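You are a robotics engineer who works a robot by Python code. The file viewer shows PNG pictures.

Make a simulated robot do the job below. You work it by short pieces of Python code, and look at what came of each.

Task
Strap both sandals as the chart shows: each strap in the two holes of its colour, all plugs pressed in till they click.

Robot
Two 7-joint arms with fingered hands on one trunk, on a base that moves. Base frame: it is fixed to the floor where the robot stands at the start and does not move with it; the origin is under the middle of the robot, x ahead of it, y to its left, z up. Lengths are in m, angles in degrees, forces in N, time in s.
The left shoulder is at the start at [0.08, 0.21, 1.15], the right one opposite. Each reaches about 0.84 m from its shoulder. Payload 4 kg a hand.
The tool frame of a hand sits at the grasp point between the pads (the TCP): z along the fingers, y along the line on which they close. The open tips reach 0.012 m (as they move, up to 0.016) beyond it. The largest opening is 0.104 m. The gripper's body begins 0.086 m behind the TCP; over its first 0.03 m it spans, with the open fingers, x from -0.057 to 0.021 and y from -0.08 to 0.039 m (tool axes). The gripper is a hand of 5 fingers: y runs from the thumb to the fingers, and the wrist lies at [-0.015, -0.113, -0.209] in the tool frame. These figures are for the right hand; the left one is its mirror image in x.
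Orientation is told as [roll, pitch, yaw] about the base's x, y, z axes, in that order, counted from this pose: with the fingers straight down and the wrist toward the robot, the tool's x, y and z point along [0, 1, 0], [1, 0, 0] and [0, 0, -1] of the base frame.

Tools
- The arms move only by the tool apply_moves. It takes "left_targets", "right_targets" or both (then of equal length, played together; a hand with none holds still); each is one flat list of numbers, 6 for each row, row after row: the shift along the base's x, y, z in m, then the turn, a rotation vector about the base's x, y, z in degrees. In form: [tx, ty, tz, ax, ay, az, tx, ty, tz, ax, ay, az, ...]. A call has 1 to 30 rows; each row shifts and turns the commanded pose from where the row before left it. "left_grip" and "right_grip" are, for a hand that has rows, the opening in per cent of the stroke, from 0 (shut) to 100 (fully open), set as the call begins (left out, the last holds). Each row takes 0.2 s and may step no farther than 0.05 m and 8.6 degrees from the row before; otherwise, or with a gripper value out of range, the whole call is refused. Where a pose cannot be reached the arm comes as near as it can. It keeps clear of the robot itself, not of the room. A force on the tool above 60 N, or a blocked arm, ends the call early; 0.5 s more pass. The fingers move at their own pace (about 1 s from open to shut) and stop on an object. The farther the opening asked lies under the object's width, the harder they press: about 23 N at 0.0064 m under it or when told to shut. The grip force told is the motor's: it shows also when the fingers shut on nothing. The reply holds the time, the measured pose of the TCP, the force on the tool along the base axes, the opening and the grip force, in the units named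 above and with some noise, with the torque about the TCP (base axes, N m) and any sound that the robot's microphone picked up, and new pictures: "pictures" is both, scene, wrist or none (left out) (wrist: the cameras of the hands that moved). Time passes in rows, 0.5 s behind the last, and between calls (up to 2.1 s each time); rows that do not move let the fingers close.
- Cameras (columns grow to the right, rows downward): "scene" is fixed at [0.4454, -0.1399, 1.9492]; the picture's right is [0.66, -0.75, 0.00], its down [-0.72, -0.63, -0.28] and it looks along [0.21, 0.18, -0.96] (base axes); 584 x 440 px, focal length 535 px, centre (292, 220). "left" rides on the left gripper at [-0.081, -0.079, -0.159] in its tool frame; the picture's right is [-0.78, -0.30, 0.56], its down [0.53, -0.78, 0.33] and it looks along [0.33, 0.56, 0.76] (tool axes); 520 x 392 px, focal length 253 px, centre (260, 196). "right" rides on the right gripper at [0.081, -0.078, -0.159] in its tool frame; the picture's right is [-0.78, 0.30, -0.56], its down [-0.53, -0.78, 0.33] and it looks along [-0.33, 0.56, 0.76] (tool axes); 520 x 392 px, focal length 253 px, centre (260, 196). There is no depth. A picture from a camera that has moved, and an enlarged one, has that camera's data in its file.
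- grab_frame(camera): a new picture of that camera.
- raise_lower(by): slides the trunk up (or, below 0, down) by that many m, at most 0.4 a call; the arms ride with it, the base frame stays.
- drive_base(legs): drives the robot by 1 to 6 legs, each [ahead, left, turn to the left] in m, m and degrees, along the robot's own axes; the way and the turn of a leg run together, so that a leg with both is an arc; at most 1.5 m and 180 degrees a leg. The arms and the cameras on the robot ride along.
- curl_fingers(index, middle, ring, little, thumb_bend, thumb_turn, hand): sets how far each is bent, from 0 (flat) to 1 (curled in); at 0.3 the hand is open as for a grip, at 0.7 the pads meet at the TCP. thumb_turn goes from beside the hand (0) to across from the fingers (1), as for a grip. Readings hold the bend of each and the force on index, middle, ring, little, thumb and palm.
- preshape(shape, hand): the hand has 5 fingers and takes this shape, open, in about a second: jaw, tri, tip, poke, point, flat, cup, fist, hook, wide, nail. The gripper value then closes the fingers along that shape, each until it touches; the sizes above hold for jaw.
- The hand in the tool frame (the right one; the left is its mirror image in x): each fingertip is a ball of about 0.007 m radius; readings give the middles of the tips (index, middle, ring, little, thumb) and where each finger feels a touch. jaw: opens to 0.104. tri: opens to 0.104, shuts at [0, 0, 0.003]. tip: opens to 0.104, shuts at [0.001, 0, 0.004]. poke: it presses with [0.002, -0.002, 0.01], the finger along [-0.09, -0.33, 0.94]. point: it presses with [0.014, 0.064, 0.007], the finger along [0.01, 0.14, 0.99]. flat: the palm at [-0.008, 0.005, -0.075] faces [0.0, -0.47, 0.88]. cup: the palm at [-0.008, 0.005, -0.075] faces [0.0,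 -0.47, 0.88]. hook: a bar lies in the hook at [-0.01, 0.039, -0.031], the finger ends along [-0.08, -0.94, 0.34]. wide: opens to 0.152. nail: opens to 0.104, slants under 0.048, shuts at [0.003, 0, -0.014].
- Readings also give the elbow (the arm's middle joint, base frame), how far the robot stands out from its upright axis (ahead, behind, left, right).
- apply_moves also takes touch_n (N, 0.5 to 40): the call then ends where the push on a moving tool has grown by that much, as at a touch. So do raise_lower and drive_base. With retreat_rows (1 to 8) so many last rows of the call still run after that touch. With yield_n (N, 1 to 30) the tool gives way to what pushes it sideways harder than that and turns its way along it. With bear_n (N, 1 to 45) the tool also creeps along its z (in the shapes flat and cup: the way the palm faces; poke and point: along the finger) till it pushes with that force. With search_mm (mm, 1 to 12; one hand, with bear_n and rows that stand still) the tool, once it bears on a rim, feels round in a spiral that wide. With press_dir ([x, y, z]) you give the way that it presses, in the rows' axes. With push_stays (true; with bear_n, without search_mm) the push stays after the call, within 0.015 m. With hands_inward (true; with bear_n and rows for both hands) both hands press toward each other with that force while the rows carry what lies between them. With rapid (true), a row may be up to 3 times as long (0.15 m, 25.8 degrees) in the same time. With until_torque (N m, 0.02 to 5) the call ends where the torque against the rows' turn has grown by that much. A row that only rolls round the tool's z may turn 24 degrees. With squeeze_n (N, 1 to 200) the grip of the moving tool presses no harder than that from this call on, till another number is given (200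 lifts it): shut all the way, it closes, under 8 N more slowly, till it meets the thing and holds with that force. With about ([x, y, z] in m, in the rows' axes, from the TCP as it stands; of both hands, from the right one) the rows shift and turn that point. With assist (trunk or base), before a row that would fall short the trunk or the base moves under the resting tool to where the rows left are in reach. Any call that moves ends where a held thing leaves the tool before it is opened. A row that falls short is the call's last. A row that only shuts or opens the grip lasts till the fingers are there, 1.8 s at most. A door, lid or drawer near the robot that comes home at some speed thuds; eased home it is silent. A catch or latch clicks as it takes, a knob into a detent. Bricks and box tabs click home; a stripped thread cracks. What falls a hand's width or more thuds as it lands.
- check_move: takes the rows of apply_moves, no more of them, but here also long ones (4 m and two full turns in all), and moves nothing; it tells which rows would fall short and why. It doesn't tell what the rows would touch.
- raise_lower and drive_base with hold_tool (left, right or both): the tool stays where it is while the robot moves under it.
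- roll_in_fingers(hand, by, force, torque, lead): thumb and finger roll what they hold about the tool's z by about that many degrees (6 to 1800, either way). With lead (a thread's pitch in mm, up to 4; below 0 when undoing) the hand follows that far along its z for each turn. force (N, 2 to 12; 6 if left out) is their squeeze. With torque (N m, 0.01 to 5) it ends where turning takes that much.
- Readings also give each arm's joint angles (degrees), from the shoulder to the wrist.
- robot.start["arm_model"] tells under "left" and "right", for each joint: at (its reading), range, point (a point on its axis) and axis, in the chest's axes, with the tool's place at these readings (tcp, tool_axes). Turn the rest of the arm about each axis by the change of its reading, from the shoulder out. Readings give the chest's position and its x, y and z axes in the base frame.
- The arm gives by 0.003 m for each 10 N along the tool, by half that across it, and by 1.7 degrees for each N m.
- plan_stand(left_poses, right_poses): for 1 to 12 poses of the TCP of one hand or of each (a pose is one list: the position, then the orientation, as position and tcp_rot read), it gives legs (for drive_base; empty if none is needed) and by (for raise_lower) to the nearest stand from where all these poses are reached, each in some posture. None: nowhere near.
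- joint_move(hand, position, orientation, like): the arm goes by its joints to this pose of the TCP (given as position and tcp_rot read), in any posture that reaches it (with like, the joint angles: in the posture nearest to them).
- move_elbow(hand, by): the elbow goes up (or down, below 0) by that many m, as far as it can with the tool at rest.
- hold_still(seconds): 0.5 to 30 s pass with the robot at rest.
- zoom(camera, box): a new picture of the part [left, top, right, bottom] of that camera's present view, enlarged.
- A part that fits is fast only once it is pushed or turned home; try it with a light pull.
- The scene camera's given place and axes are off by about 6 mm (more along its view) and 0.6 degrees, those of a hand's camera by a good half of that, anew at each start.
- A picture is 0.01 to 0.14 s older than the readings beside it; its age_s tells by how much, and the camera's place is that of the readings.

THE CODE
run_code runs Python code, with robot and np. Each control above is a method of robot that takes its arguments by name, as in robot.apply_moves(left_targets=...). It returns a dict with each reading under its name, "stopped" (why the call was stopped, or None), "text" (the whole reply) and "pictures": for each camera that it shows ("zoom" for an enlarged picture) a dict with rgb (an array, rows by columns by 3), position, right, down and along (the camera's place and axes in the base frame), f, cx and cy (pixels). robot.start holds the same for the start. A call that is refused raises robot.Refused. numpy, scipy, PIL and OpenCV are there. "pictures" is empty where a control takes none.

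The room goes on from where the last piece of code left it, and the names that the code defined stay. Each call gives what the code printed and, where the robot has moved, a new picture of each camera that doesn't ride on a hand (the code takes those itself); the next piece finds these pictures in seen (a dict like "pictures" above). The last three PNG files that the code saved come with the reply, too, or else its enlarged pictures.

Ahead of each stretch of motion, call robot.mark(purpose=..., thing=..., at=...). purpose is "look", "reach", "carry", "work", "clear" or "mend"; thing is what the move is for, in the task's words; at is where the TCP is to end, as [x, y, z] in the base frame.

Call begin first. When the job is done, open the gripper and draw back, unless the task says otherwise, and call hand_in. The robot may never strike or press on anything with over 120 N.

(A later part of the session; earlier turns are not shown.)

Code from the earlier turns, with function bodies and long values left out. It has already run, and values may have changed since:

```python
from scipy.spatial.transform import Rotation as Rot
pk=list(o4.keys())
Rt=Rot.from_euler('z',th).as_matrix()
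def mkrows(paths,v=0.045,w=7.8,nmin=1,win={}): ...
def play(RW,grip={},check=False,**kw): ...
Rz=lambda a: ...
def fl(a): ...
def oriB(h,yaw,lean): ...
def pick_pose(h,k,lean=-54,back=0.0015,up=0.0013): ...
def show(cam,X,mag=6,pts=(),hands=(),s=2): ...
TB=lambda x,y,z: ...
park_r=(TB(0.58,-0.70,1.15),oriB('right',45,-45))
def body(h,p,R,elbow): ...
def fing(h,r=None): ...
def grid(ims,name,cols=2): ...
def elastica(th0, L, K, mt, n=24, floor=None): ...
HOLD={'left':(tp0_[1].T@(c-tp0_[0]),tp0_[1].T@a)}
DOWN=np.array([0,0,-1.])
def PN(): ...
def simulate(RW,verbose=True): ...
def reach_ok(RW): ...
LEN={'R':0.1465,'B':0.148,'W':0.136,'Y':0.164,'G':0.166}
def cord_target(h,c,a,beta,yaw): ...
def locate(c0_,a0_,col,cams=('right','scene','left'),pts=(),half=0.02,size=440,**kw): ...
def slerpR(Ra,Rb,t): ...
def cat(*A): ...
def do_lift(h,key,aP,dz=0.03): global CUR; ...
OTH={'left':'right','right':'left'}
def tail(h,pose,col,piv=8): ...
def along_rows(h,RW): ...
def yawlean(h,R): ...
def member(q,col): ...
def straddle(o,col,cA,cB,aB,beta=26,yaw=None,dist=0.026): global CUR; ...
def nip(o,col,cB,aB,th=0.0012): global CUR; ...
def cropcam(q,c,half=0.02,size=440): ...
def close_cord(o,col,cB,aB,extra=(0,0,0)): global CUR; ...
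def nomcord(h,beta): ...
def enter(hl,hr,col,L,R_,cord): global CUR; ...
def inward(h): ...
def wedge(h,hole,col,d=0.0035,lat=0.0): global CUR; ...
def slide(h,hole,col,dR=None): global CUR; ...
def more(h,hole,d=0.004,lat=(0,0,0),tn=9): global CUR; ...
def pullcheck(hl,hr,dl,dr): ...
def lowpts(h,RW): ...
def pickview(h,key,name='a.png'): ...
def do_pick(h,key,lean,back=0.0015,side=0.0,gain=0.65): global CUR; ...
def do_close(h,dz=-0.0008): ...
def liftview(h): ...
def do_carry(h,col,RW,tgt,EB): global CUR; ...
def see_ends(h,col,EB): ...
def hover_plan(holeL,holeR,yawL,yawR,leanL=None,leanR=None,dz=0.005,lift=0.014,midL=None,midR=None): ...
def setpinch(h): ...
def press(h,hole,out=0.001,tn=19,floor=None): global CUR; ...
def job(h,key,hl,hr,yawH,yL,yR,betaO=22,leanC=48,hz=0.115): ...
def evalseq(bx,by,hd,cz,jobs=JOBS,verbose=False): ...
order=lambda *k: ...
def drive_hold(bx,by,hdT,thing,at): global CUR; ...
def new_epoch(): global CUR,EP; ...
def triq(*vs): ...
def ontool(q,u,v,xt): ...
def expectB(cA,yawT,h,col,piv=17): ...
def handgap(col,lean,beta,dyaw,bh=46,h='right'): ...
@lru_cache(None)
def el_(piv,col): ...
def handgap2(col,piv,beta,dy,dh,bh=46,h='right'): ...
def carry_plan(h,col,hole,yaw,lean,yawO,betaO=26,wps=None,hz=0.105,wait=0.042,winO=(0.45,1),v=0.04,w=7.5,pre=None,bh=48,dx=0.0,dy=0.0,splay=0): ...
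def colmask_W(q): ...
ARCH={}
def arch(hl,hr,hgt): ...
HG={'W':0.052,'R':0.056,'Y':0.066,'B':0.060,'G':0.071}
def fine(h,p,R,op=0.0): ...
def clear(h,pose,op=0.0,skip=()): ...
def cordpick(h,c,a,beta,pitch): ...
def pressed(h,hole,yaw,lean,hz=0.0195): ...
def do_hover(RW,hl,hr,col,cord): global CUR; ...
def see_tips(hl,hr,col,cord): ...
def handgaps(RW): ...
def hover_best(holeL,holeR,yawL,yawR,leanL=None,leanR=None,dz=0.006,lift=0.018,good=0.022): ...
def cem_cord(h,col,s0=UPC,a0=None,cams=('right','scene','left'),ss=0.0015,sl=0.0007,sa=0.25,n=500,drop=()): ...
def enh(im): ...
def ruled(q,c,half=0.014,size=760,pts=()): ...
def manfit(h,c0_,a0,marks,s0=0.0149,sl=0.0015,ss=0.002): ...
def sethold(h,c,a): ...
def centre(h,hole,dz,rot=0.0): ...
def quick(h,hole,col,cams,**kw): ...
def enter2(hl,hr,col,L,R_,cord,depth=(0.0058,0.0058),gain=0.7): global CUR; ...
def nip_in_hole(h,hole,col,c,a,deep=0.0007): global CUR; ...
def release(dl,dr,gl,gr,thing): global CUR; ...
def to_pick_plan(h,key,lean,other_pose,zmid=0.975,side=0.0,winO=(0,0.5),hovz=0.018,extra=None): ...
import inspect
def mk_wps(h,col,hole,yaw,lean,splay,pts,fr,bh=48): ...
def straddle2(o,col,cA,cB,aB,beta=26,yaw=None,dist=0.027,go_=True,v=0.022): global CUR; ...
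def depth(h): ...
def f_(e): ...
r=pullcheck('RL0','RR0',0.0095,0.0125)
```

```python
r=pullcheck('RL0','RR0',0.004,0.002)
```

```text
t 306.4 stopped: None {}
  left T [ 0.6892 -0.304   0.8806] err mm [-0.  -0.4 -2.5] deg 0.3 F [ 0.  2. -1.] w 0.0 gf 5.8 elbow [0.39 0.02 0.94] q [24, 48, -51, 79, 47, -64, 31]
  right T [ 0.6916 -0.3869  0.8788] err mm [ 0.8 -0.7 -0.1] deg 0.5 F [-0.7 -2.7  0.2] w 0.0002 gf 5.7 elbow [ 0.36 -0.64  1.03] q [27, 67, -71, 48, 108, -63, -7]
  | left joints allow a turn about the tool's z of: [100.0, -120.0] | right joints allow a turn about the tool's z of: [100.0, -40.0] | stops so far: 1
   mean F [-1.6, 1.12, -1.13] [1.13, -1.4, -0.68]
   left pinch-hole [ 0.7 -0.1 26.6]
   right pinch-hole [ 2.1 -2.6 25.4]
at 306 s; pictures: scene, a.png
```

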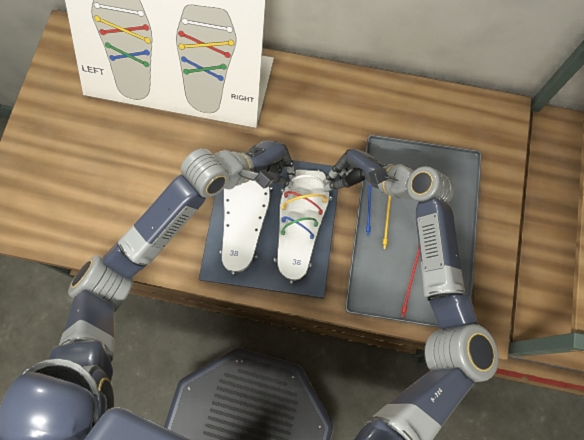

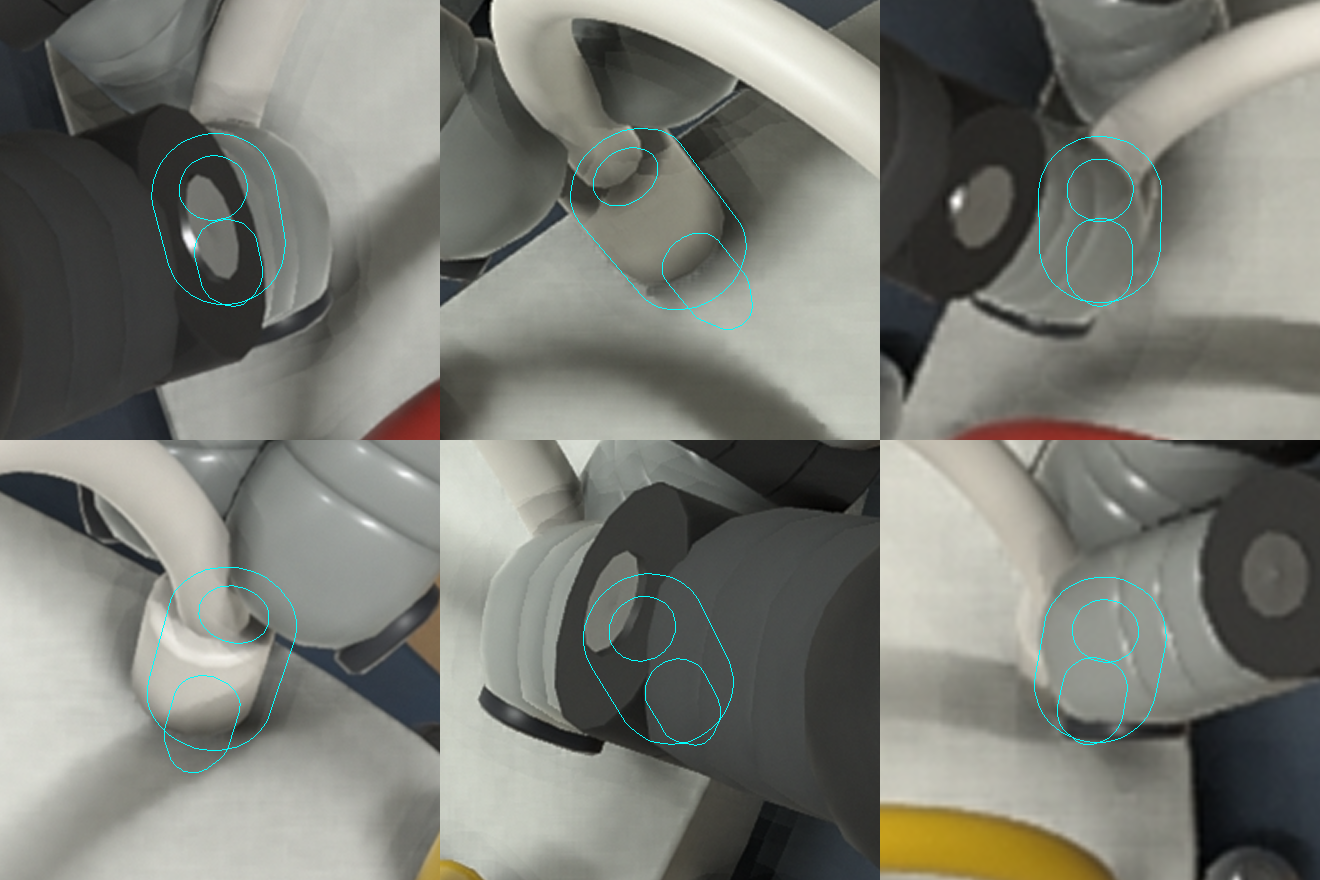

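```python
release(0.004,0.0035,11,14,'white strap'); ARCH['RW']=('RL0','RR0',HG['W'])
print({k:(Rt.T@PN()[k]).round(4).tolist() for k in pk})
q1,i1=show('scene',TB(0.64,-0.57,0.83),2.0,[PN()[k] for k in pk],s=1.6); i1.save('a.png')
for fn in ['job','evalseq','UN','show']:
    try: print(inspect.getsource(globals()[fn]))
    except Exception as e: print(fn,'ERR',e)
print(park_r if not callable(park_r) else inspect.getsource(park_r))
```

```text
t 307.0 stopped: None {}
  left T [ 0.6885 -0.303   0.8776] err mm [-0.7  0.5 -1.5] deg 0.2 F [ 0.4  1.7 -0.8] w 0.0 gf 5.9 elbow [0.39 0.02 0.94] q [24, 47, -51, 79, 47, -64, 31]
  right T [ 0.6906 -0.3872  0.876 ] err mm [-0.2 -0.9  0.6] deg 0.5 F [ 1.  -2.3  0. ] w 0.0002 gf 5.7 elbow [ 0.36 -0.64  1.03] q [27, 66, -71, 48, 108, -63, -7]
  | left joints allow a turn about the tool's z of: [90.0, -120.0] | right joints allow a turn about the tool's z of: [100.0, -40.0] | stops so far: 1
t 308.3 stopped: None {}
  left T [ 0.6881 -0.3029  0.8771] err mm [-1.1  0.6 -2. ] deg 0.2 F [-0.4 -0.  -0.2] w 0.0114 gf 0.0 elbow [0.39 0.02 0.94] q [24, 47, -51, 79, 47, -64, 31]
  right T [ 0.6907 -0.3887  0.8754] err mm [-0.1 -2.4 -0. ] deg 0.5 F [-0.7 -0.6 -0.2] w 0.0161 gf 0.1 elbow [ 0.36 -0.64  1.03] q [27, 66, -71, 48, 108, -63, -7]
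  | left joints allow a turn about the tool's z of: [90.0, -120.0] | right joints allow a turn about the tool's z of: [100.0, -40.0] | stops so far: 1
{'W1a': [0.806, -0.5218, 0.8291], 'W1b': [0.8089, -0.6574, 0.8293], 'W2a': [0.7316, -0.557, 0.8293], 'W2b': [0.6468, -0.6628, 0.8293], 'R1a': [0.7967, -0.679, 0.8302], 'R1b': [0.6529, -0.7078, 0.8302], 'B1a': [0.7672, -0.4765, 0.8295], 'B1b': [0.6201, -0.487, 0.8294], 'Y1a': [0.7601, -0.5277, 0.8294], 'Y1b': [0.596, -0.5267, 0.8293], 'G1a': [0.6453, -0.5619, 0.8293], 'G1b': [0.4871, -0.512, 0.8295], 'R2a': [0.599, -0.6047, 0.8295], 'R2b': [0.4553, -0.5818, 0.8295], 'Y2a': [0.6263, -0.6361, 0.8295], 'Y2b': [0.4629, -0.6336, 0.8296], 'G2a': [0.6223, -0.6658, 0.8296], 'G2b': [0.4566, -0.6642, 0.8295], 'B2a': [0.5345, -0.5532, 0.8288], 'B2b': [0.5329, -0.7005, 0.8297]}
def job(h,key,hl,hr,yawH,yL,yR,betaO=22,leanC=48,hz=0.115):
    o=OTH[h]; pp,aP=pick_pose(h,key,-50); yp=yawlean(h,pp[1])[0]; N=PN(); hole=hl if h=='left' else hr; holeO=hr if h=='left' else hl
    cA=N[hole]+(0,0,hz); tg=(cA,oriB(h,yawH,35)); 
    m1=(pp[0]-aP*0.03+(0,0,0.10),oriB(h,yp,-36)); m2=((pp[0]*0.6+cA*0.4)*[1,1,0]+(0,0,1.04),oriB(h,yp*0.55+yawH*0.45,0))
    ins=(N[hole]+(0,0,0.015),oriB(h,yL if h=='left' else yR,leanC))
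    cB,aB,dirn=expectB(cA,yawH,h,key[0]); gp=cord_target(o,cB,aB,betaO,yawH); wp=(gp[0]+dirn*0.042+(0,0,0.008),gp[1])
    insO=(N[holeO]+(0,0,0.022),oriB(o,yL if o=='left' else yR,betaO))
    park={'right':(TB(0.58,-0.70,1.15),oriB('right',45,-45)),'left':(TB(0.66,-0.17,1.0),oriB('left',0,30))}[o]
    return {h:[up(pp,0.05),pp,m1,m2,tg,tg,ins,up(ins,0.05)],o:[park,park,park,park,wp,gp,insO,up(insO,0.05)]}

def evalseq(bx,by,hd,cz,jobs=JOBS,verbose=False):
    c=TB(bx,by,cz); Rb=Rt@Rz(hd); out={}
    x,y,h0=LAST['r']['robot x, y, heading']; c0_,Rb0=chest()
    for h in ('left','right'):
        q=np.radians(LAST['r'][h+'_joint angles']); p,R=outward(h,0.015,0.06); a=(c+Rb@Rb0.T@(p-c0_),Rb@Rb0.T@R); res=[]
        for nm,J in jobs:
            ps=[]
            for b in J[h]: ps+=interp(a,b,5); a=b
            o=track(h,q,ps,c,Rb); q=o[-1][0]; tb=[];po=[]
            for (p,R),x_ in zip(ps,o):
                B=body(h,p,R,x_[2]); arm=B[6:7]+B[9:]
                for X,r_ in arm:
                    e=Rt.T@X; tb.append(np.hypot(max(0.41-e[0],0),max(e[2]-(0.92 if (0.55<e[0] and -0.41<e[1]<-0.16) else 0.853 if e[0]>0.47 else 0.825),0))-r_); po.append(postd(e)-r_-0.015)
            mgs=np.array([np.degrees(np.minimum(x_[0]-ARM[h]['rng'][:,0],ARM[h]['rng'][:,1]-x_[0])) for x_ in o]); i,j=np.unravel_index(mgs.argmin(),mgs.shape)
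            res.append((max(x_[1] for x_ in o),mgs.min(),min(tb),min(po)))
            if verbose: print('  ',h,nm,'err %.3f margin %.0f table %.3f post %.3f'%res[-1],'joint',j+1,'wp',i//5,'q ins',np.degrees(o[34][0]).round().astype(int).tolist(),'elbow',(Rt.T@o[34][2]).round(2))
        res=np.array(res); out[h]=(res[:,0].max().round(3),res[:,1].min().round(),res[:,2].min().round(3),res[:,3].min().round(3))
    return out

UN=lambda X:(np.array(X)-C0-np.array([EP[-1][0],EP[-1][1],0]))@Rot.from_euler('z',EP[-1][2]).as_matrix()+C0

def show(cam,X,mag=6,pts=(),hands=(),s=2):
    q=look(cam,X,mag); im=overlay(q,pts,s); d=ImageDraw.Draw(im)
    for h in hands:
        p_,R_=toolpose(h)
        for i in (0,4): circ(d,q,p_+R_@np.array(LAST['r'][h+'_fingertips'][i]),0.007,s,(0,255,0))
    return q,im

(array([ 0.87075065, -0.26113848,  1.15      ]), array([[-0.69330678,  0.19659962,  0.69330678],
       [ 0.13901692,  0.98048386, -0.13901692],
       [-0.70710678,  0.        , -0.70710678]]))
at 308 s; pictures: scene, a.png
```

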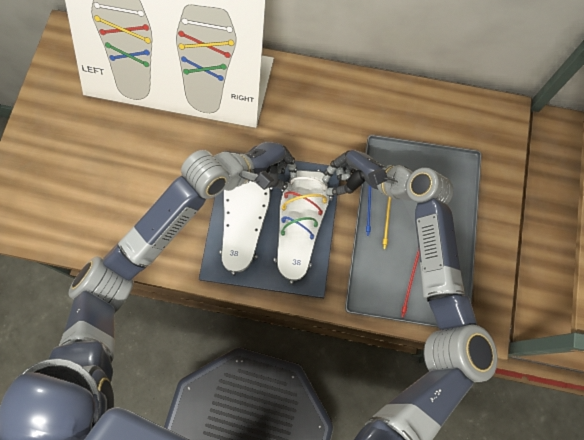

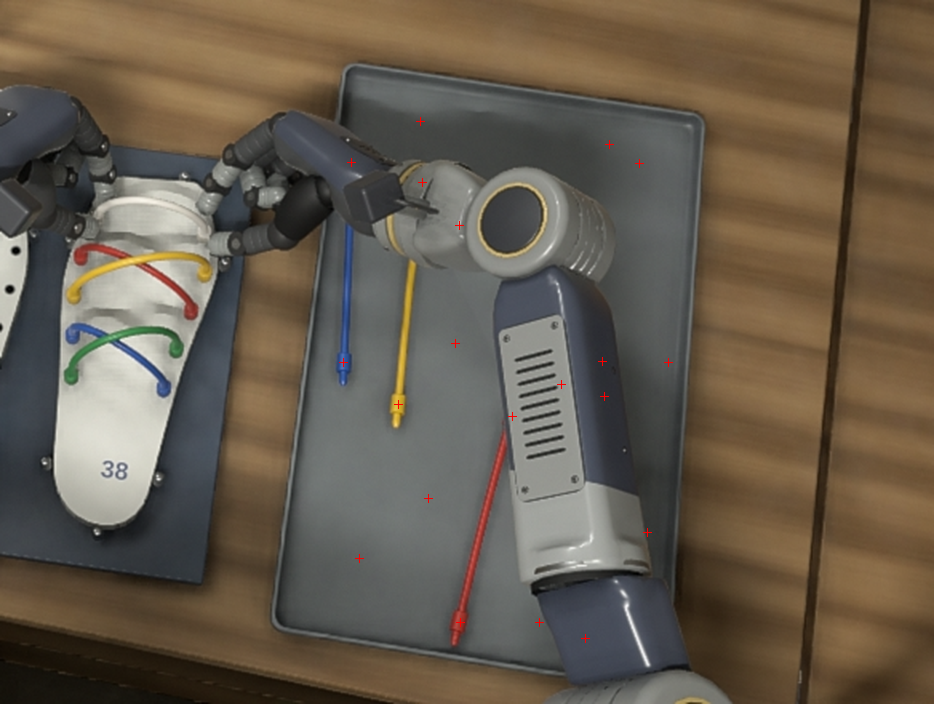

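```python
A0=dict(ARCH)
def table(h,hole,yaws,leans,hz=0.0195):
    print(h,hole)
    for yaw in yaws:
        print('   yaw %4d'%yaw,' | '.join('b%d %5.1f %s %s'%((b,)+tuple(clear(h,pressed(h,hole,yaw,b,hz))[0][0])) for b in leans))
table('right','LR1',(-30,-15,0,15,30,45),(10,16,22,28,34)); table('left','LL2',(-30,-15,0,15,30),(30,40,48))
ARCH['LR']=('LL2','LR1',HG['R'])
table('right','LR2',(-30,-15,0,15,30,45),(10,16,22,28,34)); table('left','LL1',(-30,-15,0,15,30),(30,40,48))
ARCH['LY']=('LL1','LR2',HG['Y'])
table('right','LR3',(-30,-15,0,15,30,45),(10,16,22,28,34)); table('left','LL4',(-30,-15,0,15,30),(30,40,48))
ARCH['LB']=('LL4','LR3',HG['B'])
table('right','LR4',(-30,-15,0,15,30,45),(10,16,22,28,34)); table('left','LL3',(-30,-15,0,15,30),(30,40,48))
ARCH.clear(); ARCH.update(A0)
```

```text
right LR1
   yaw  -30 b10   5.6 RY little | b16  -1.5 RY little | b22  -7.4 RY little | b28  -8.8 RY little | b34  -7.8 RR ring
   yaw  -15 b10   8.5 LW index | b16   3.3 RY little | b22  -3.6 RR little | b28  -7.5 RY little | b34  -8.2 RR ring
   yaw    0 b10   4.4 LW index | b16   5.6 LW index | b22   0.1 RR little | b28  -4.4 RR little | b34  -5.4 RR little
   yaw   15 b10   0.6 LW index | b16   1.7 LW index | b22   2.5 LW index | b28  -2.4 RW little | b34  -8.3 RW little
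   yaw   30 b10  -1.6 LW index | b16  -1.4 LW index | b22  -1.2 LW index | b28  -0.9 LW index | b34  -2.8 RW little
   yaw   45 b10  -1.8 LW index | b16  -2.6 LW index | b22  -3.5 LW index | b28  -4.3 LW index | b34  -4.4 LW index
left LL2
   yaw  -30 b30  14.9 LW index | b40  13.2 LW index | b48  12.0 LW index
   yaw  -15 b30  19.2 LW index | b40  19.6 LW index | b48  19.9 LW index
   yaw    0 b30  25.4 LW index | b40  27.0 LW index | b48  27.8 LW index
   yaw   15 b30  31.6 LW index | b40  33.3 LW index | b48  34.3 LW index
   yaw   30 b30  36.8 LW index | b40  38.0 LW index | b48  38.1 LW index
right LR2
   yaw  -30 b10   4.5 RY ring | b16   0.1 RY ring | b22  -2.8 RY ring | b28  -5.9 RB little | b34  -8.0 RG little
   yaw  -15 b10   2.1 RY little | b16  -3.8 RY little | b22  -3.8 RY little | b28  -9.3 RY ring | b34 -10.2 RY ring
   yaw    0 b10  -1.2 LR index | b16  -2.0 RY little | b22  -8.1 RY little | b28  -7.8 RR little | b34  -9.8 RR little
   yaw   15 b10  -5.0 LR index | b16  -4.2 LR index | b22  -3.2 LR index | b28  -7.2 RR little | b34  -4.1 RR little
   yaw   30 b10  -8.4 LR index | b16  -7.3 LR index | b22  -7.1 LR index | b28  -6.5 LR index | b34  -6.1 LR index
   yaw   45 b10  -9.4 LR index | b16  -9.1 LR index | b22  -8.7 LR index | b28  -8.3 LR index | b34  -9.7 LR index
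left LL1
   yaw  -30 b30  -2.1 LW index | b40  -1.4 LW index | b48  -1.0 LW index
   yaw  -15 b30   2.2 LW index | b40   3.2 LW index | b48   3.7 LW index
   yaw    0 b30   6.3 LW index | b40   7.3 LW index | b48   8.1 LW index
   yaw   15 b30   3.0 LR thumb | b40   3.9 LR thumb | b48   4.8 LR thumb
   yaw   30 b30  -2.3 LR thumb | b40  -1.1 LR thumb | b48  -0.5 LR thumb
right LR3
   yaw  -30 b10   5.8 LY index | b16   0.5 RG little | b22  -6.0 RG little | b28  -9.5 RG little | b34  -7.4 RB ring
   yaw  -15 b10   1.0 LY index | b16   1.6 RB little | b22  -5.8 RB little | b28  -6.4 RB little | b34 -11.9 RG little
   yaw    0 b10  -3.6 LY index | b16  -1.9 LY index | b22  -1.5 RB little | b28  -5.9 RB little | b34  -6.5 RB little
   yaw   15 b10  -6.6 LY index | b16  -6.2 LY index | b22  -5.6 LY index | b28  -8.9 RY little | b34  -7.8 RY little
   yaw   30 b10  -5.9 LY index | b16  -7.9 LY index | b22  -8.4 LY index | b28  -9.1 LY index | b34  -8.3 LY index
   yaw   45 b10  -4.3 LY middle | b16  -3.2 LY index | b22  -6.4 LY index | b28  -8.1 LY index | b34  -8.1 LY index
left LL4
   yaw  -30 b30  14.0 LR middle | b40  11.7 LR middle | b48  10.3 LR middle
   yaw  -15 b30  17.9 LR index | b40  16.8 LR index | b48  16.1 LR index
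   yaw    0 b30  23.0 LR index | b40  23.8 LR index | b48  24.4 LR index
   yaw   15 b30  29.4 LR index | b40  30.9 LR index | b48  32.0 LR index
   yaw   30 b30  35.2 LR index | b40  36.7 LR index | b48  37.7 LR index
right LR4
   yaw  -30 b10   4.9 LB index | b16   6.5 LB index | b22   3.6 RG ring | b28   0.2 RG ring | b34  -1.6 RG ring
   yaw  -15 b10  -0.3 LB index | b16  -1.3 RG little | b22  -6.9 RG little | b28  -4.8 RG little | b34  -8.7 RG ring
   yaw    0 b10  -5.2 LB index | b16  -3.6 LB index | b22  -2.9 RG little | b28  -8.7 RG little | b34 -11.1 RG little
   yaw   15 b10  -8.6 LB index | b16  -9.0 LB index | b22  -6.6 LB index | b28  -5.9 RB little | b34  -8.1 RB little
   yaw   30 b10  -7.5 LB index | b16  -7.2 LB index | b22  -8.0 LB index | b28  -9.2 LB index | b34  -8.3 LB index
   yaw   45 b10  -6.3 LB index | b16  -5.2 LB index | b22  -5.2 LB index | b28  -4.6 LB index | b34  -4.7 LB index
left LL3
   yaw  -30 b30  -6.5 LR index | b40  -7.4 LR index | b48  -7.8 LR index
   yaw  -15 b30  -3.0 LR index | b40  -3.0 LR index | b48  -2.6 LR index
   yaw    0 b30   1.1 LR index | b40   2.1 LR index | b48   2.5 LR index
   yaw   15 b30   1.5 LB thumb | b40   2.7 LB thumb | b48   3.7 LB thumb
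   yaw   30 b30  -4.1 LB thumb | b40  -2.6 LB thumb | b48  -1.8 LB thumb
at 308 s; pictures: none, as the robot has not moved
```

```python
print((Rt.T@park_r[0]).round(3),np.round(yawlean('right',park_r[1])))
pp,aP=pick_pose('left','R2a',-54); print((Rt.T@pp[0]).round(3),np.round(yawlean('left',pp[1])))
for nm,op in (('park',park_r),('p2',(TB(0.72,-0.60,1.08),oriB('right',20,10))),('p3',(TB(0.70,-0.66,1.10),oriB('right',25,0))),('p4',(TB(0.74,-0.56,1.12),oriB('right',20,0)))):
    print(nm); P_,win,g,ok,hov,aP=to_pick_plan('left','R2a',-54,op,zmid=1.0)
```

```text
[ 0.58 -0.7   1.15] [ 45. -45.  -0.]
[ 0.595 -0.605  0.833] [-99. -54.   0.]
park
  sim left 29 rows q [-22, 66, -87, 55, 13, -35, 1] err 0.0000 margin 44 elbow [ 0.45 -0.17  1.03] gaps: table 0.047 post 0.171 shelf 0.151
  sim right 29 rows q [78, 94, -60, 98, 86, -65, -45] err 0.0000 margin 29 elbow [ 0.16 -0.77  1.16] gaps: table 0.122 post 0.034 shelf 0.059
  arm-arm gap min 0.048 at row 0, end 0.191
    29 rows gap 0.048 True arch gaps {'left': [np.float64(4.7), np.float64(11.4), np.float64(30.2), np.float64(37.6), np.float64(38.6), np.float64(43.4), np.float64(53.2), np.float64(65.9), np.float64(70.6), np.float64(73.0), np.float64(77.0), np.float64(82.2)], 'right': [np.float64(5.6), np.float64(26.3), np.float64(56.5), np.float64(83.7), np.float64(112.3), np.float64(143.1), np.float64(174.9), np.float64(207.4), np.float64(240.2), np.float64(273.3), np.float64(306.5), np.float64(337.9)]} ([(np.float64(115.4), 'RB', 'wrist'), (np.float64(125.5), 'RG', 'wrist')], 'low 0.824 thumb at [ 0.6   -0.591  0.831]')
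p2
  sim left 17 rows q [-22, 66, -87, 55, 13, -35, 1] err 0.0000 margin 44 elbow [ 0.45 -0.17  1.03] gaps: table 0.050 post 0.171 shelf 0.151
  sim right 17 rows q [37, 97, -69, 42, 100, -77, -18] err 0.0000 margin 27 elbow [ 0.35 -0.7   1.18] gaps: table 0.121 post 0.044 shelf 0.072
  arm-arm gap min 0.049 at row 0, end 0.179
    17 rows gap 0.049 True arch gaps {'left': [np.float64(5.7), np.float64(28.2), np.float64(38.3), np.float64(47.6), np.float64(68.1), np.float64(73.1), np.float64(81.2), np.float64(92.9), np.float64(107.5), np.float64(124.1), np.float64(138.6), np.float64(145.8)], 'right': [np.float64(5.6), np.float64(26.6), np.float64(68.4), np.float64(113.1), np.float64(158.6), np.float64(204.4), np.float64(247.3), np.float64(273.0), np.float64(278.5), np.float64(278.5), np.float64(278.5), np.float64(278.5)]} ([(np.float64(115.4), 'RB', 'wrist'), (np.float64(125.5), 'RG', 'wrist')], 'low 0.824 thumb at [ 0.6   -0.591  0.831]')
p3
  sim left 19 rows q [-22, 66, -87, 55, 13, -35, 1] err 0.0000 margin 44 elbow [ 0.45 -0.17  1.03] gaps: table 0.049 post 0.171 shelf 0.151
  sim right 19 rows q [43, 99, -68, 44, 99, -79, -29] err 0.0000 margin 25 elbow [ 0.33 -0.71  1.2 ] gaps: table 0.122 post 0.040 shelf 0.069
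  arm-arm gap min 0.049 at row 0, end 0.189
    19 rows gap 0.049 True arch gaps {'left': [np.float64(5.3), np.float64(23.6), np.float64(38.9), np.float64(42.1), np.float64(58.2), np.float64(70.5), np.float64(75.1), np.float64(83.0), np.float64(93.7), np.float64(106.6), np.float64(121.1), np.float64(134.3)], 'right': [np.float64(5.6), np.float64(28.1), np.float64(70.7), np.float64(116.6), np.float64(162.4), np.float64(208.6), np.float64(255.4), np.float64(300.0), np.float64(326.8), np.float64(332.5), np.float64(332.5), np.float64(332.5)]} ([(np.float64(115.4), 'RB', 'wrist'), (np.float64(125.5), 'RG', 'wrist')], 'low 0.824 thumb at [ 0.6   -0.591  0.831]')
p4
  sim left 17 rows q [-22, 66, -87, 55, 13, -35, 1] err 0.0000 margin 44 elbow [ 0.45 -0.17  1.03] gaps: table 0.050 post 0.171 shelf 0.151
  sim right 17 rows q [31, 103, -73, 44, 95, -75, -12] err 0.0000 margin 21 elbow [ 0.36 -0.67  1.22] gaps: table 0.122 post 0.052 shelf 0.079
  arm-arm gap min 0.049 at row 0, end 0.181
    17 rows gap 0.049 True arch gaps {'left': [np.float64(5.7), np.float64(28.2), np.float64(38.3), np.float64(47.6), np.float64(68.1), np.float64(73.1), np.float64(81.2), np.float64(92.9), np.float64(107.5), np.float64(124.1), np.float64(138.6), np.float64(145.8)], 'right': [np.float64(5.6), np.float64(28.0), np.float64(71.8), np.float64(117.2), np.float64(162.9), np.float64(208.7), np.float64(252.1), np.float64(278.1), np.float64(283.6), np.float64(283.6), np.float64(283.6), np.float64(283.6)]} ([(np.float64(115.4), 'RB', 'wrist'), (np.float64(125.5), 'RG', 'wrist')], 'low 0.824 thumb at [ 0.6   -0.591  0.831]')
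at 308 s; pictures: scene
```

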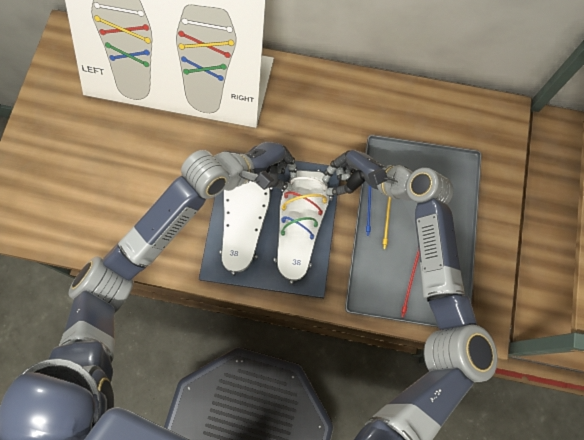

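```python
def hgap(pl,pr):
    A=body('left',*pl,pl[0]+(0,0,1))[:9]; B=body('right',*pr,pr[0]+(0,0,1))[:9]
    return min(np.linalg.norm(a-b)-ra-rb for a,ra in A for b,rb in B)
from functools import lru_cache
@lru_cache(None)
def elas(piv,col): return elastica(np.radians(piv),LEN[col]-0.014,3.9e-4,0.1)
def hand_over(col,hole,yaw,lean,splay,bO,yawO,hz,bh=43):
    cA=PN()[hole]+TB(0,0,hz); R=oriB('left',yaw,lean); aA=R@np.array([np.sin(np.radians(bh)),0,np.cos(np.radians(bh))]); R=Rot.from_rotvec(aA*np.radians(splay)).as_matrix()@R
    x,z,t,_=elas(bh-lean,col); dirn=Rt@Rz(yaw)@np.array([0,-1.,0]); cB=cA+x*dirn+(0,0,z); aB=np.sin(np.radians(t))*dirn+np.cos(np.radians(t))*DOWN
    pl=(cA-R@np.array([-0.0016,0,0.007]),R); pr=cord_target('right',cB,aB,bO,yawO); return pl,pr,cB,t
for lean in (22,30,36):
    for splay in (0,12,24):
        out=[]
        for bO in (16,22):
            for dy in (0,15):
                pl,pr,cB,t=hand_over('R','LL2',15,lean,splay,bO,15+dy,0.115); out.append('b%d dy%d %.3f'%(bO,dy,hgap(pl,pr)))
        print(lean,splay,np.round(yawlean('left',pl[1])),'B',(Rt.T@cB).round(3),round(t),' | '.join(out))
print()
for yl,ll in ((0,43),(-10,43),(10,43),(0,36),(-15,36)):
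    print('L',yl,ll,' | '.join('R %d/%d %.3f %.3f'%(yr,lr,hgap(pressed('left','LL2',yl,ll,0.014),pressed('right','LR1',yr,lr,0.028)),hgap(pressed('left','LL2',yl,ll),pressed('right','LR1',yr,lr))) for yr,lr in ((3,22),(0,16),(-10,14),(-10,20))))
table('right','LR1',(-15,-5,5,15),(16,22,28),0.028)
```

```text
22 0 [15. 22. -0.] B [ 0.658 -0.27   0.918] 27 b16 dy0 -0.027 | b16 dy15 -0.013 | b22 dy0 -0.007 | b22 dy15 0.002
22 12 [ 6. 22.  5.] B [ 0.658 -0.27   0.918] 27 b16 dy0 -0.006 | b16 dy15 0.005 | b22 dy0 0.013 | b22 dy15 0.012
22 24 [-4. 23.  9.] B [ 0.658 -0.27   0.918] 27 b16 dy0 0.014 | b16 dy15 0.021 | b22 dy0 0.028 | b22 dy15 0.025
30 0 [15. 30. -0.] B [ 0.658 -0.271  0.927] 29 b16 dy0 -0.011 | b16 dy15 0.004 | b22 dy0 0.002 | b22 dy15 0.002
30 12 [ 5. 30.  3.] B [ 0.658 -0.271  0.927] 29 b16 dy0 0.009 | b16 dy15 0.018 | b22 dy0 0.015 | b22 dy15 0.014
30 24 [-5. 31.  6.] B [ 0.658 -0.271  0.927] 29 b16 dy0 0.028 | b16 dy15 0.031 | b22 dy0 0.027 | b22 dy15 0.028
36 0 [15. 36. -0.] B [ 0.658 -0.271  0.933] 31 b16 dy0 0.000 | b16 dy15 0.007 | b22 dy0 0.005 | b22 dy15 0.003
36 12 [ 4. 36.  2.] B [ 0.658 -0.271  0.933] 31 b16 dy0 0.018 | b16 dy15 0.018 | b22 dy0 0.014 | b22 dy15 0.017
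36 24 [-7. 37.  4.] B [ 0.658 -0.271  0.933] 31 b16 dy0 0.030 | b16 dy15 0.032 | b22 dy0 0.027 | b22 dy15 0.032

L 0 43 R 3/22 0.051 0.050 | R 0/16 0.051 0.050 | R -10/14 0.036 0.035 | R -10/20 0.051 0.050
L -10 43 R 3/22 0.051 0.050 | R 0/16 0.051 0.050 | R -10/14 0.046 0.044 | R -10/20 0.051 0.050
L 10 43 R 3/22 0.051 0.050 | R 0/16 0.041 0.039 | R -10/14 0.027 0.025 | R -10/20 0.043 0.041
L 0 36 R 3/22 0.051 0.050 | R 0/16 0.031 0.030 | R -10/14 0.016 0.015 | R -10/20 0.032 0.030
L -15 36 R 3/22 0.051 0.050 | R 0/16 0.048 0.047 | R -10/14 0.030 0.029 | R -10/20 0.048 0.047
right LR1
   yaw  -15 b16   8.6 RY little | b22   1.6 RY little | b28  -4.1 RY little
   yaw   -5 b16   9.1 LW index | b22   6.3 RR little | b28  -0.6 RR little
   yaw    5 b16   7.0 LW index | b22   7.6 LW index | b28   2.9 RW little
   yaw   15 b16   4.8 LW index | b22   5.4 LW index | b28   4.8 RW little
at 308 s; pictures: none, as the robot has not moved
```

```python
WAITR=(TB(0.73,-0.57,1.06),oriB('right',20,5))
P_,win,g,ok,hov,aP=to_pick_plan('left','R2a',-54,WAITR,zmid=0.995)
if g>0.03 and ok:
    robot.mark(purpose='reach',thing='red strap',at=fl(hov[0]))
    play(mkrows(P_,win=win),{'left':11,'right':16}); CUR={}
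    pickview('left','R2a')
    c,a,ims=locate(PN()['R2a'],aP,'R',cams=('left','scene','right'),sp=0.001,sa=0.05); grid(ims,'b.png',3); print((Rt.T@(c-PN()['R2a'])*1000).round(1))
```

```text
sim left 17 rows q [-22, 66, -87, 55, 13, -35, 1] err 0.0000 margin 44 elbow [ 0.45 -0.17  1.03] gaps: table 0.050 post 0.171 shelf 0.151
  sim right 17 rows q [36, 95, -73, 50, 96, -72, -12] err 0.0000 margin 29 elbow [ 0.35 -0.69  1.18] gaps: table 0.121 post 0.046 shelf 0.074
  arm-arm gap min 0.049 at row 0, end 0.173
    17 rows gap 0.049 True arch gaps {'left': [np.float64(5.7), np.float64(28.2), np.float64(37.2), np.float64(44.5), np.float64(63.4), np.float64(68.6), np.float64(77.1), np.float64(89.4), np.float64(104.4), np.float64(120.9), np.float64(135.5), np.float64(143.6)], 'right': [np.float64(5.5), np.float64(24.0), np.float64(61.2), np.float64(100.3), np.float64(140.2), np.float64(180.4), np.float64(218.6), np.float64(241.5), np.float64(246.3), np.float64(246.3), np.float64(246.3), np.float64(246.3)]} ([(np.float64(115.4), 'RB', 'wrist'), (np.float64(125.5), 'RG', 'wrist')], 'low 0.824 thumb at [ 0.6   -0.591  0.831]')
t 312.7 stopped: None {}
  left T [ 0.5931 -0.607   0.8505] err mm [-1.5 -2.5 -0.3] deg 0.3 F [0.1 0.1 0.3] w 0.0114 gf 0.2 elbow [ 0.45 -0.17  1.03] q [-21, 67, -87, 56, 13, -36, 1]
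  right T [ 0.7295 -0.5715  1.0568] err mm [-0.5 -1.5 -3.2] deg 0.4 F [-0.2  0.   0.3] w 0.0179 gf 0.0 elbow [ 0.35 -0.69  1.18] q [37, 96, -73, 51, 96, -71, -12]
  | left joints allow a turn about the tool's z of: [70.0, -90.0] | right joints allow a turn about the tool's z of: [110.0, -40.0] | stops so far: 1
 plug [ 0.5968 -0.6036  0.8285] axisT [ 0.985 -0.173 -0.01 ] tilt from down 89.4 score -24
[-2.2  1.  -0.9]
at 313 s; pictures: scene, a.png, b.png
```

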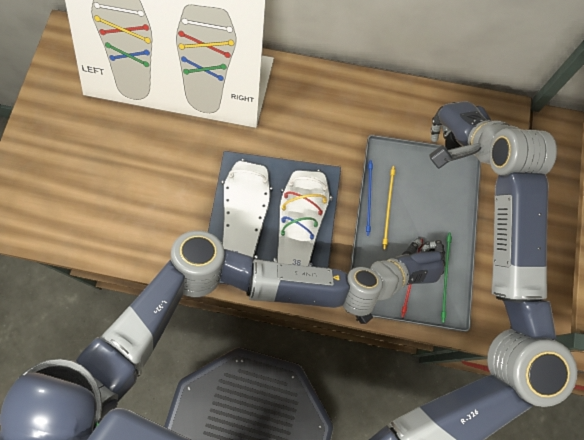

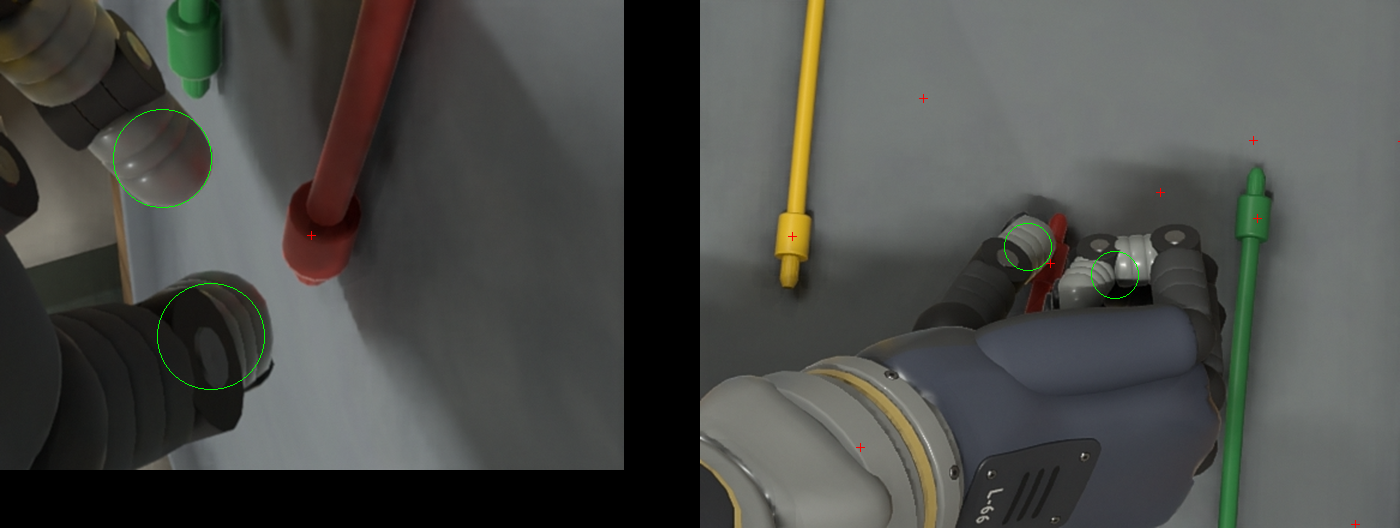

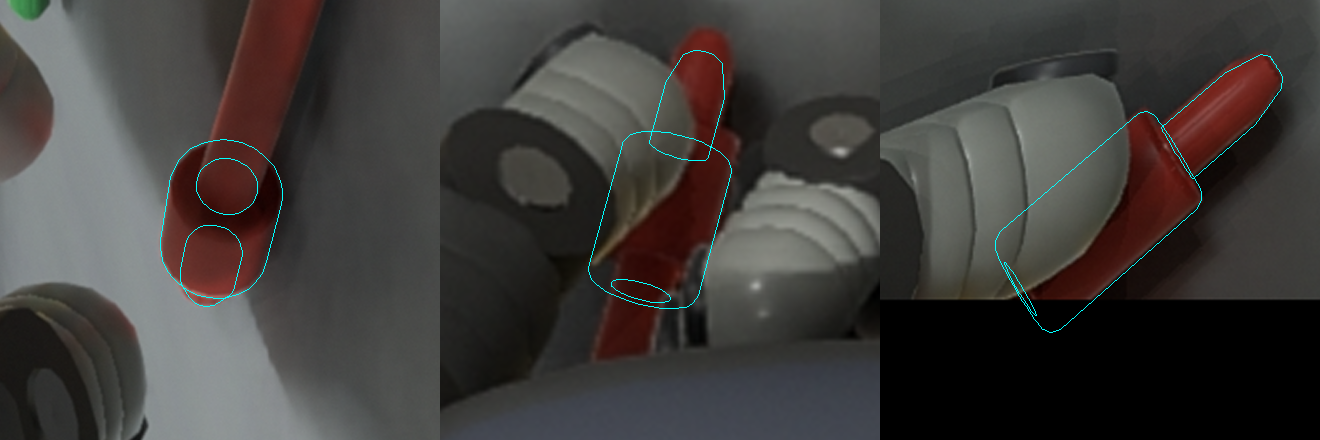

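```python
aP,e=do_pick('left','R2a',-54); fing('left'); pickview('left','R2a')
```

```text
t 314.9 stopped: stopped in row 7 (left hand): the force on the tool changed by as much as was asked; the commanded pose now lies on the row's line, as far along as the tool got {}
  left T [ 0.5946 -0.6053  0.8339] err mm [0.4 0.1 3.1] deg 0.3 F [0.4 0.7 1.3] w 0.0114 gf 0.0 elbow [ 0.44 -0.17  1.02] q [-21, 64, -86, 55, 9, -34, 3]
  | left joints allow a turn about the tool's z of: [70.0, -90.0] | stops so far: 1 | stopped in row 7 (left hand): the force on the tool changed by as much as was asked; the commanded pose now lies on the row's line, as far along as the tool got
   pinch - plug [-1.6 -0.2  2.2] along -1.5 side 0.5
   idx [-0.7 13.4  3.6] thumb [  0.5 -13.8   2.7] forces [1.1, 0.1, 0.0, 0.0, 0.0, 0.1] [('left_touch', [[-0.0023, 0.0156, 0.0128], None, None, None, None])]
at 315 s; pictures: scene, a.png
```

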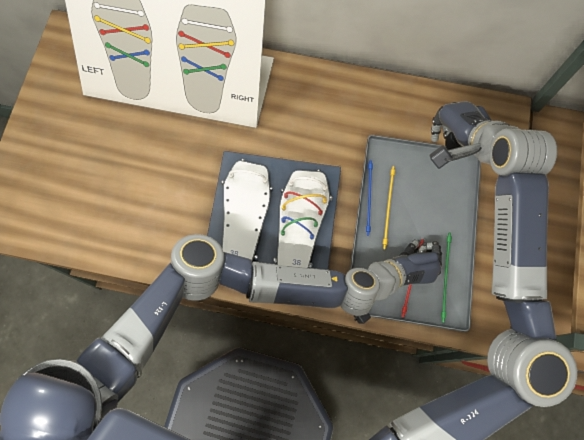

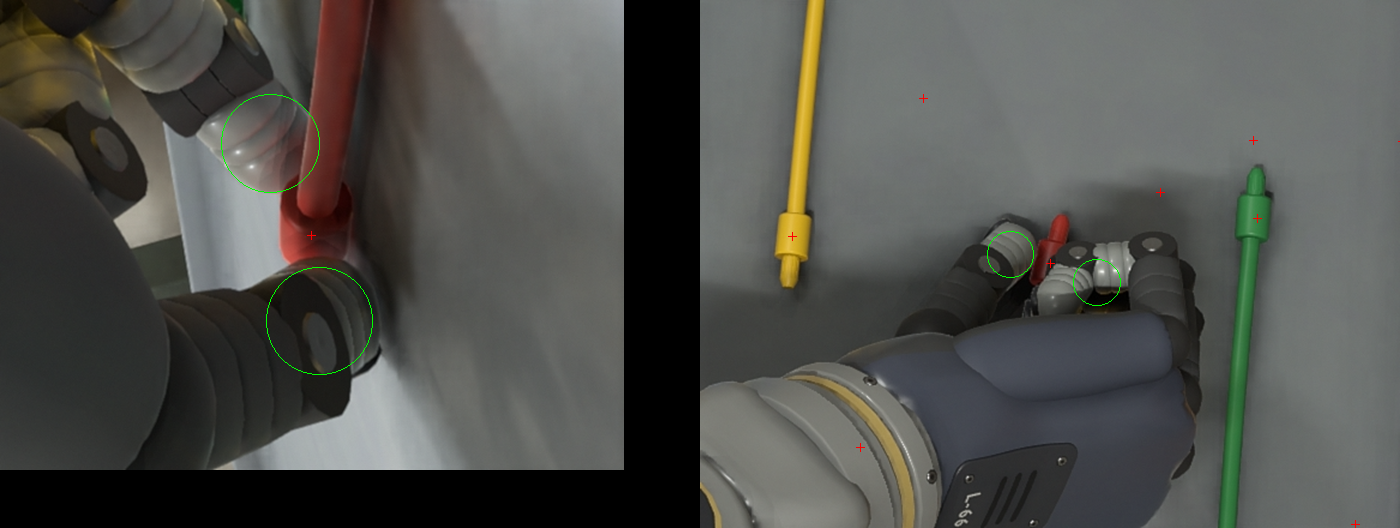

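```python
h='left'
r=play({h:np.array([[0,0,-0.0005,0,0,0],np.zeros(6),np.zeros(6)])},{h:0},squeeze_n=4.8); fing(h); print(depth(h))
f=np.array(r[h+'_fingertips']); F=r[h+'_finger forces']
if 0.0168<f[0,1]-f[4,1]<0.0225 and F[0]>1.5 and F[4]>1.5:
    do_lift(h,'R2a',aP); print(depth(h),HOLD[h])
pickview('left','R2a')
```

```text
t 315.9 stopped: None {}
  left T [ 0.5953 -0.6051  0.8354] err mm [1.1 0.2 5.1] deg 0.3 F [-1.   0.5  1.5] w 0.0029 gf 3.4 elbow [ 0.44 -0.17  1.02] q [-21, 64, -86, 55, 9, -35, 2]
  | left joints allow a turn about the tool's z of: [70.0, -90.0] | stops so far: 1
   idx [-1.6  8.9  5.3] thumb [ -0.4 -10.5   3. ] forces [4.6, 0.0, 0.0, 0.1, 3.5, 0.0] [('left_touch', [[-0.0012, 0.005, 0.0063], None, None, None, [-0.0017, -0.0052, 0.0045]])]
('gap 19.4 touch offset', array([-0.4,  0.7,  1.3]))
t 317.1 stopped: None {}
  left T [ 0.5915 -0.6032  0.8649] err mm [0.3 1.7 4.6] deg 0.2 F [ 0.2 -0.1  0.1] w 0.0028 gf 2.8 elbow [ 0.45 -0.16  1.04] q [-20, 67, -86, 60, 14, -38, 0]
  | left joints allow a turn about the tool's z of: [70.0, -100.0] | stops so far: 1
   idx [-1.6  8.9  5.3] thumb [ -0.4 -10.5   3. ] forces [3.7, 0.1, 0.1, 0.1, 3.5, 0.0] [('left_touch', [[-0.0028, 0.0039, 0.0049], None, None, None, [-0.0027, -0.0042, 0.0052]])]
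('gap 19.4 touch offset', array([-1.7,  0.7,  0.9])) (array([-0.00043527, -0.00173933,  0.00571964]), array([ 0.58800955, -0.00194645,  0.80885164]))
at 317 s; pictures: scene, a.png
```

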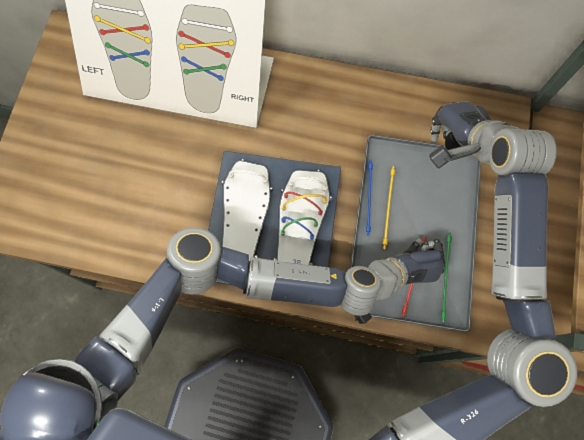

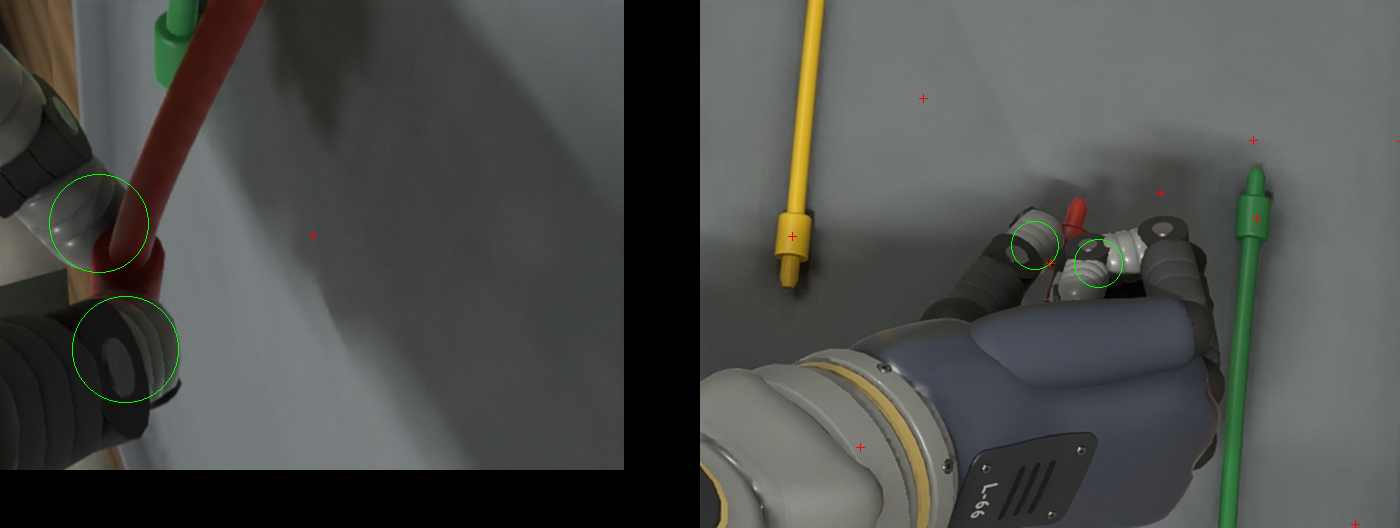

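```python
def tail2(h,pose,col,bh=43):
    p,R=pose; s=-1 if h=='right' else 1; a=R@np.array([s*np.sin(np.radians(bh)),0,np.cos(np.radians(bh))]); c=p+R@HOLD[h][0]; d=-a
    t0=np.degrees(np.arccos(d[2])); dirn=d*(1,1,0); dirn/=np.linalg.norm(dirn); x,z,t,_=elas(int(round(t0/2)*2),col)
    return c+x*dirn+(0,0,z)+0.016*(np.sin(np.radians(t))*dirn+np.cos(np.radians(t))*DOWN)
def tailgaps(h,RW,col,bh=43):
    A=np.array([a[0] for v in ARCH.values() for a in arch(*v)]); out=[]
    for i,ps in enumerate(along_rows(h,RW)):
        X=tail2(h,ps,col,bh); o=OTH[h]; po=along_rows(o,RW)[i]
        out.append((i,(Rt.T@X).round(3).tolist(),round(np.linalg.norm(A-X,axis=1).min()-0.006,3),round(min(np.linalg.norm(X-f[0])-f[1] for f in fine(o,*po,7)),3)))
    for x in out: print('     ',*x)
HC=[PN()['LL2'],PN()['LR1'],PN()['LR4'],PN()['LL4']]
wps=[(TB(0.58,-0.595,0.935),oriB('left',-93,-38)),(TB(0.595,-0.47,1.035),oriB('left',-58,-2)),(TB(0.62,-0.27,1.025),oriB('left',-18,27))]
RW,tgt,EB=carry_plan('left','R','LL2',15,32,18,betaO=16,wps=wps,hz=0.118,splay=24,bh=43,winO=(0.35,1),v=0.045,w=7.8,pre=[(TB(0.71,-0.45,1.02),oriB('right',18,-5))])
tailgaps('left',RW,'R')
```

```text
0 tcp [ 0.589 -0.602  0.876] yaw/lean [-98. -51.  -0.] free tip [ 0.519 -0.59   0.741]
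    2 tcp [ 0.582 -0.591  0.933] yaw/lean [-92. -38.  -1.] free tip [ 0.501 -0.586  0.808]
    4 tcp [ 0.585 -0.552  0.97 ] yaw/lean [-80. -26.  -3.] free tip [ 0.497 -0.564  0.854]
    6 tcp [ 0.59  -0.51   1.003] yaw/lean [-68. -13.  -2.] free tip [ 0.5   -0.543  0.898]
    8 tcp [ 0.596 -0.465  1.032] yaw/lean [-57.  -2.  -1.] free tip [ 0.51  -0.518  0.938]
    10 tcp [ 0.604 -0.399  1.031] yaw/lean [-44.   8.  -2.] free tip [ 0.53  -0.474  0.947]
    12 tcp [ 0.612 -0.331  1.028] yaw/lean [-31.  18.  -2.] free tip [ 0.557 -0.424  0.954]
    14 tcp [ 0.622 -0.26   1.018] yaw/lean [-17.  27.   0.] free tip [ 0.587 -0.365  0.955]
    16 tcp [ 0.633 -0.186  0.982] yaw/lean [-8. 32.  4.] free tip [ 0.611 -0.295  0.924]
    17 tcp [ 0.635 -0.171  0.975] yaw/lean [-6. 33.  5.] free tip [ 0.616 -0.281  0.918]
   other [ 0.668 -0.304  0.956] [ 18. -14.   1.] B [ 0.658 -0.271  0.932] axisT [ 0.128 -0.479 -0.869] tilt from down 29.7
  sim left 18 rows q [47, 53, -50, 99, 61, -84, 38] err 0.0000 margin 31 elbow [0.36 0.1  0.96] gaps: table 0.069 post 0.171 shelf 0.153
  sim right 18 rows q [9, 97, -97, 77, 64, -69, 47] err 0.0000 margin 26 elbow [ 0.43 -0.57  1.19] gaps: table 0.181 post 0.064 shelf 0.100
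  arm-arm gap min -0.007 at row 10, end 0.044
   gap -0.007 True hand gap at grasp 0.030
      0 [0.518, -0.59, 0.742] 0.25 0.364
      1 [0.509, -0.589, 0.773] 0.24 0.343
      2 [0.5, -0.586, 0.81] 0.23 0.321
      3 [0.497, -0.575, 0.834] 0.217 0.305
      4 [0.496, -0.563, 0.855] 0.205 0.29
      5 [0.497, -0.551, 0.877] 0.194 0.276
      6 [0.499, -0.54, 0.899] 0.185 0.26
      7 [0.502, -0.53, 0.922] 0.178 0.238
      8 [0.508, -0.517, 0.939] 0.169 0.215
      9 [0.516, -0.495, 0.945] 0.148 0.197
      10 [0.525, -0.47, 0.949] 0.125 0.178
      11 [0.536, -0.444, 0.951] 0.102 0.157
      12 [0.549, -0.42, 0.956] 0.081 0.131
      13 [0.566, -0.395, 0.959] 0.058 0.103
      14 [0.589, -0.366, 0.955] 0.032 0.073
      15 [0.618, -0.329, 0.939] 0.026 0.045
      16 [0.646, -0.295, 0.924] 0.019 0.035
      17 [0.66, -0.278, 0.917] 0.03 0.039
at 317 s; pictures: scene
```

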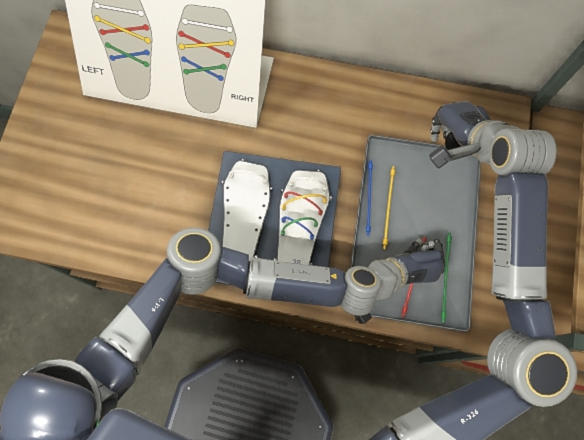

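```python
import io,contextlib
def best_carry(h,col,hole,yaw,lean,yawO,opts,**kw):
    res=[]
    for wps,pre,winO,winH in opts:
        with contextlib.redirect_stdout(io.StringIO()):
            s=-1 if h=='right' else 1; bh=kw.get('bh',43); splay=kw.get('splay',24)
            cA=PN()[hole]+TB(kw.get('dx',0),kw.get('dy',0),kw['hz']); R=oriB(h,yaw,lean); aA=R@np.array([s*np.sin(np.radians(bh)),0,np.cos(np.radians(bh))]); R=Rot.from_rotvec(aA*np.radians(splay*s)).as_matrix()@R
            tgt=(cA-R@HOLD[h][0],R); cB,aB,dirn=expectB(cA,yaw,h,col,bh-lean); o=OTH[h]; gp=cord_target(o,cB,aB,kw['betaO'],yawO); wp=(gp[0]+dirn*kw.get('wait',0.042)+(0,0,0.008),gp[1])
            RW=mkrows({h:wps+[tgt],o:(pre or [])+[wp]},v=0.045,w=7.8,win={o:winO,h:winH}); g=simulate(RW,False)
        print(winO,winH,len(RW[h]),'rows gap %.3f'%g); res.append((g,RW,tgt,(cB,aB,dirn)))
    return res
pre1=[(TB(0.72,-0.46,1.01),oriB('right',18,0))]
res=best_carry('left','R','LL2',15,32,18,[(wps,pre1,(0.5,1),(0,1)),(wps,pre1,(0.55,1),(0,0.92)),(wps,None,(0.55,1),(0,0.92)),(wps,pre1,(0.45,1),(0,0.85)),(wps,pre1,(0.6,1),(0,0.9))],betaO=16,hz=0.118)
```

```text
(0.5, 1) (0, 1) 18 rows gap 0.043
(0.55, 1) (0, 0.92) 20 rows gap 0.044
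(0.55, 1) (0, 0.92) 20 rows gap 0.044
(0.45, 1) (0, 0.85) 21 rows gap 0.044
(0.6, 1) (0, 0.9) 20 rows gap 0.044
at 317 s; pictures: none, as the robot has not moved
```

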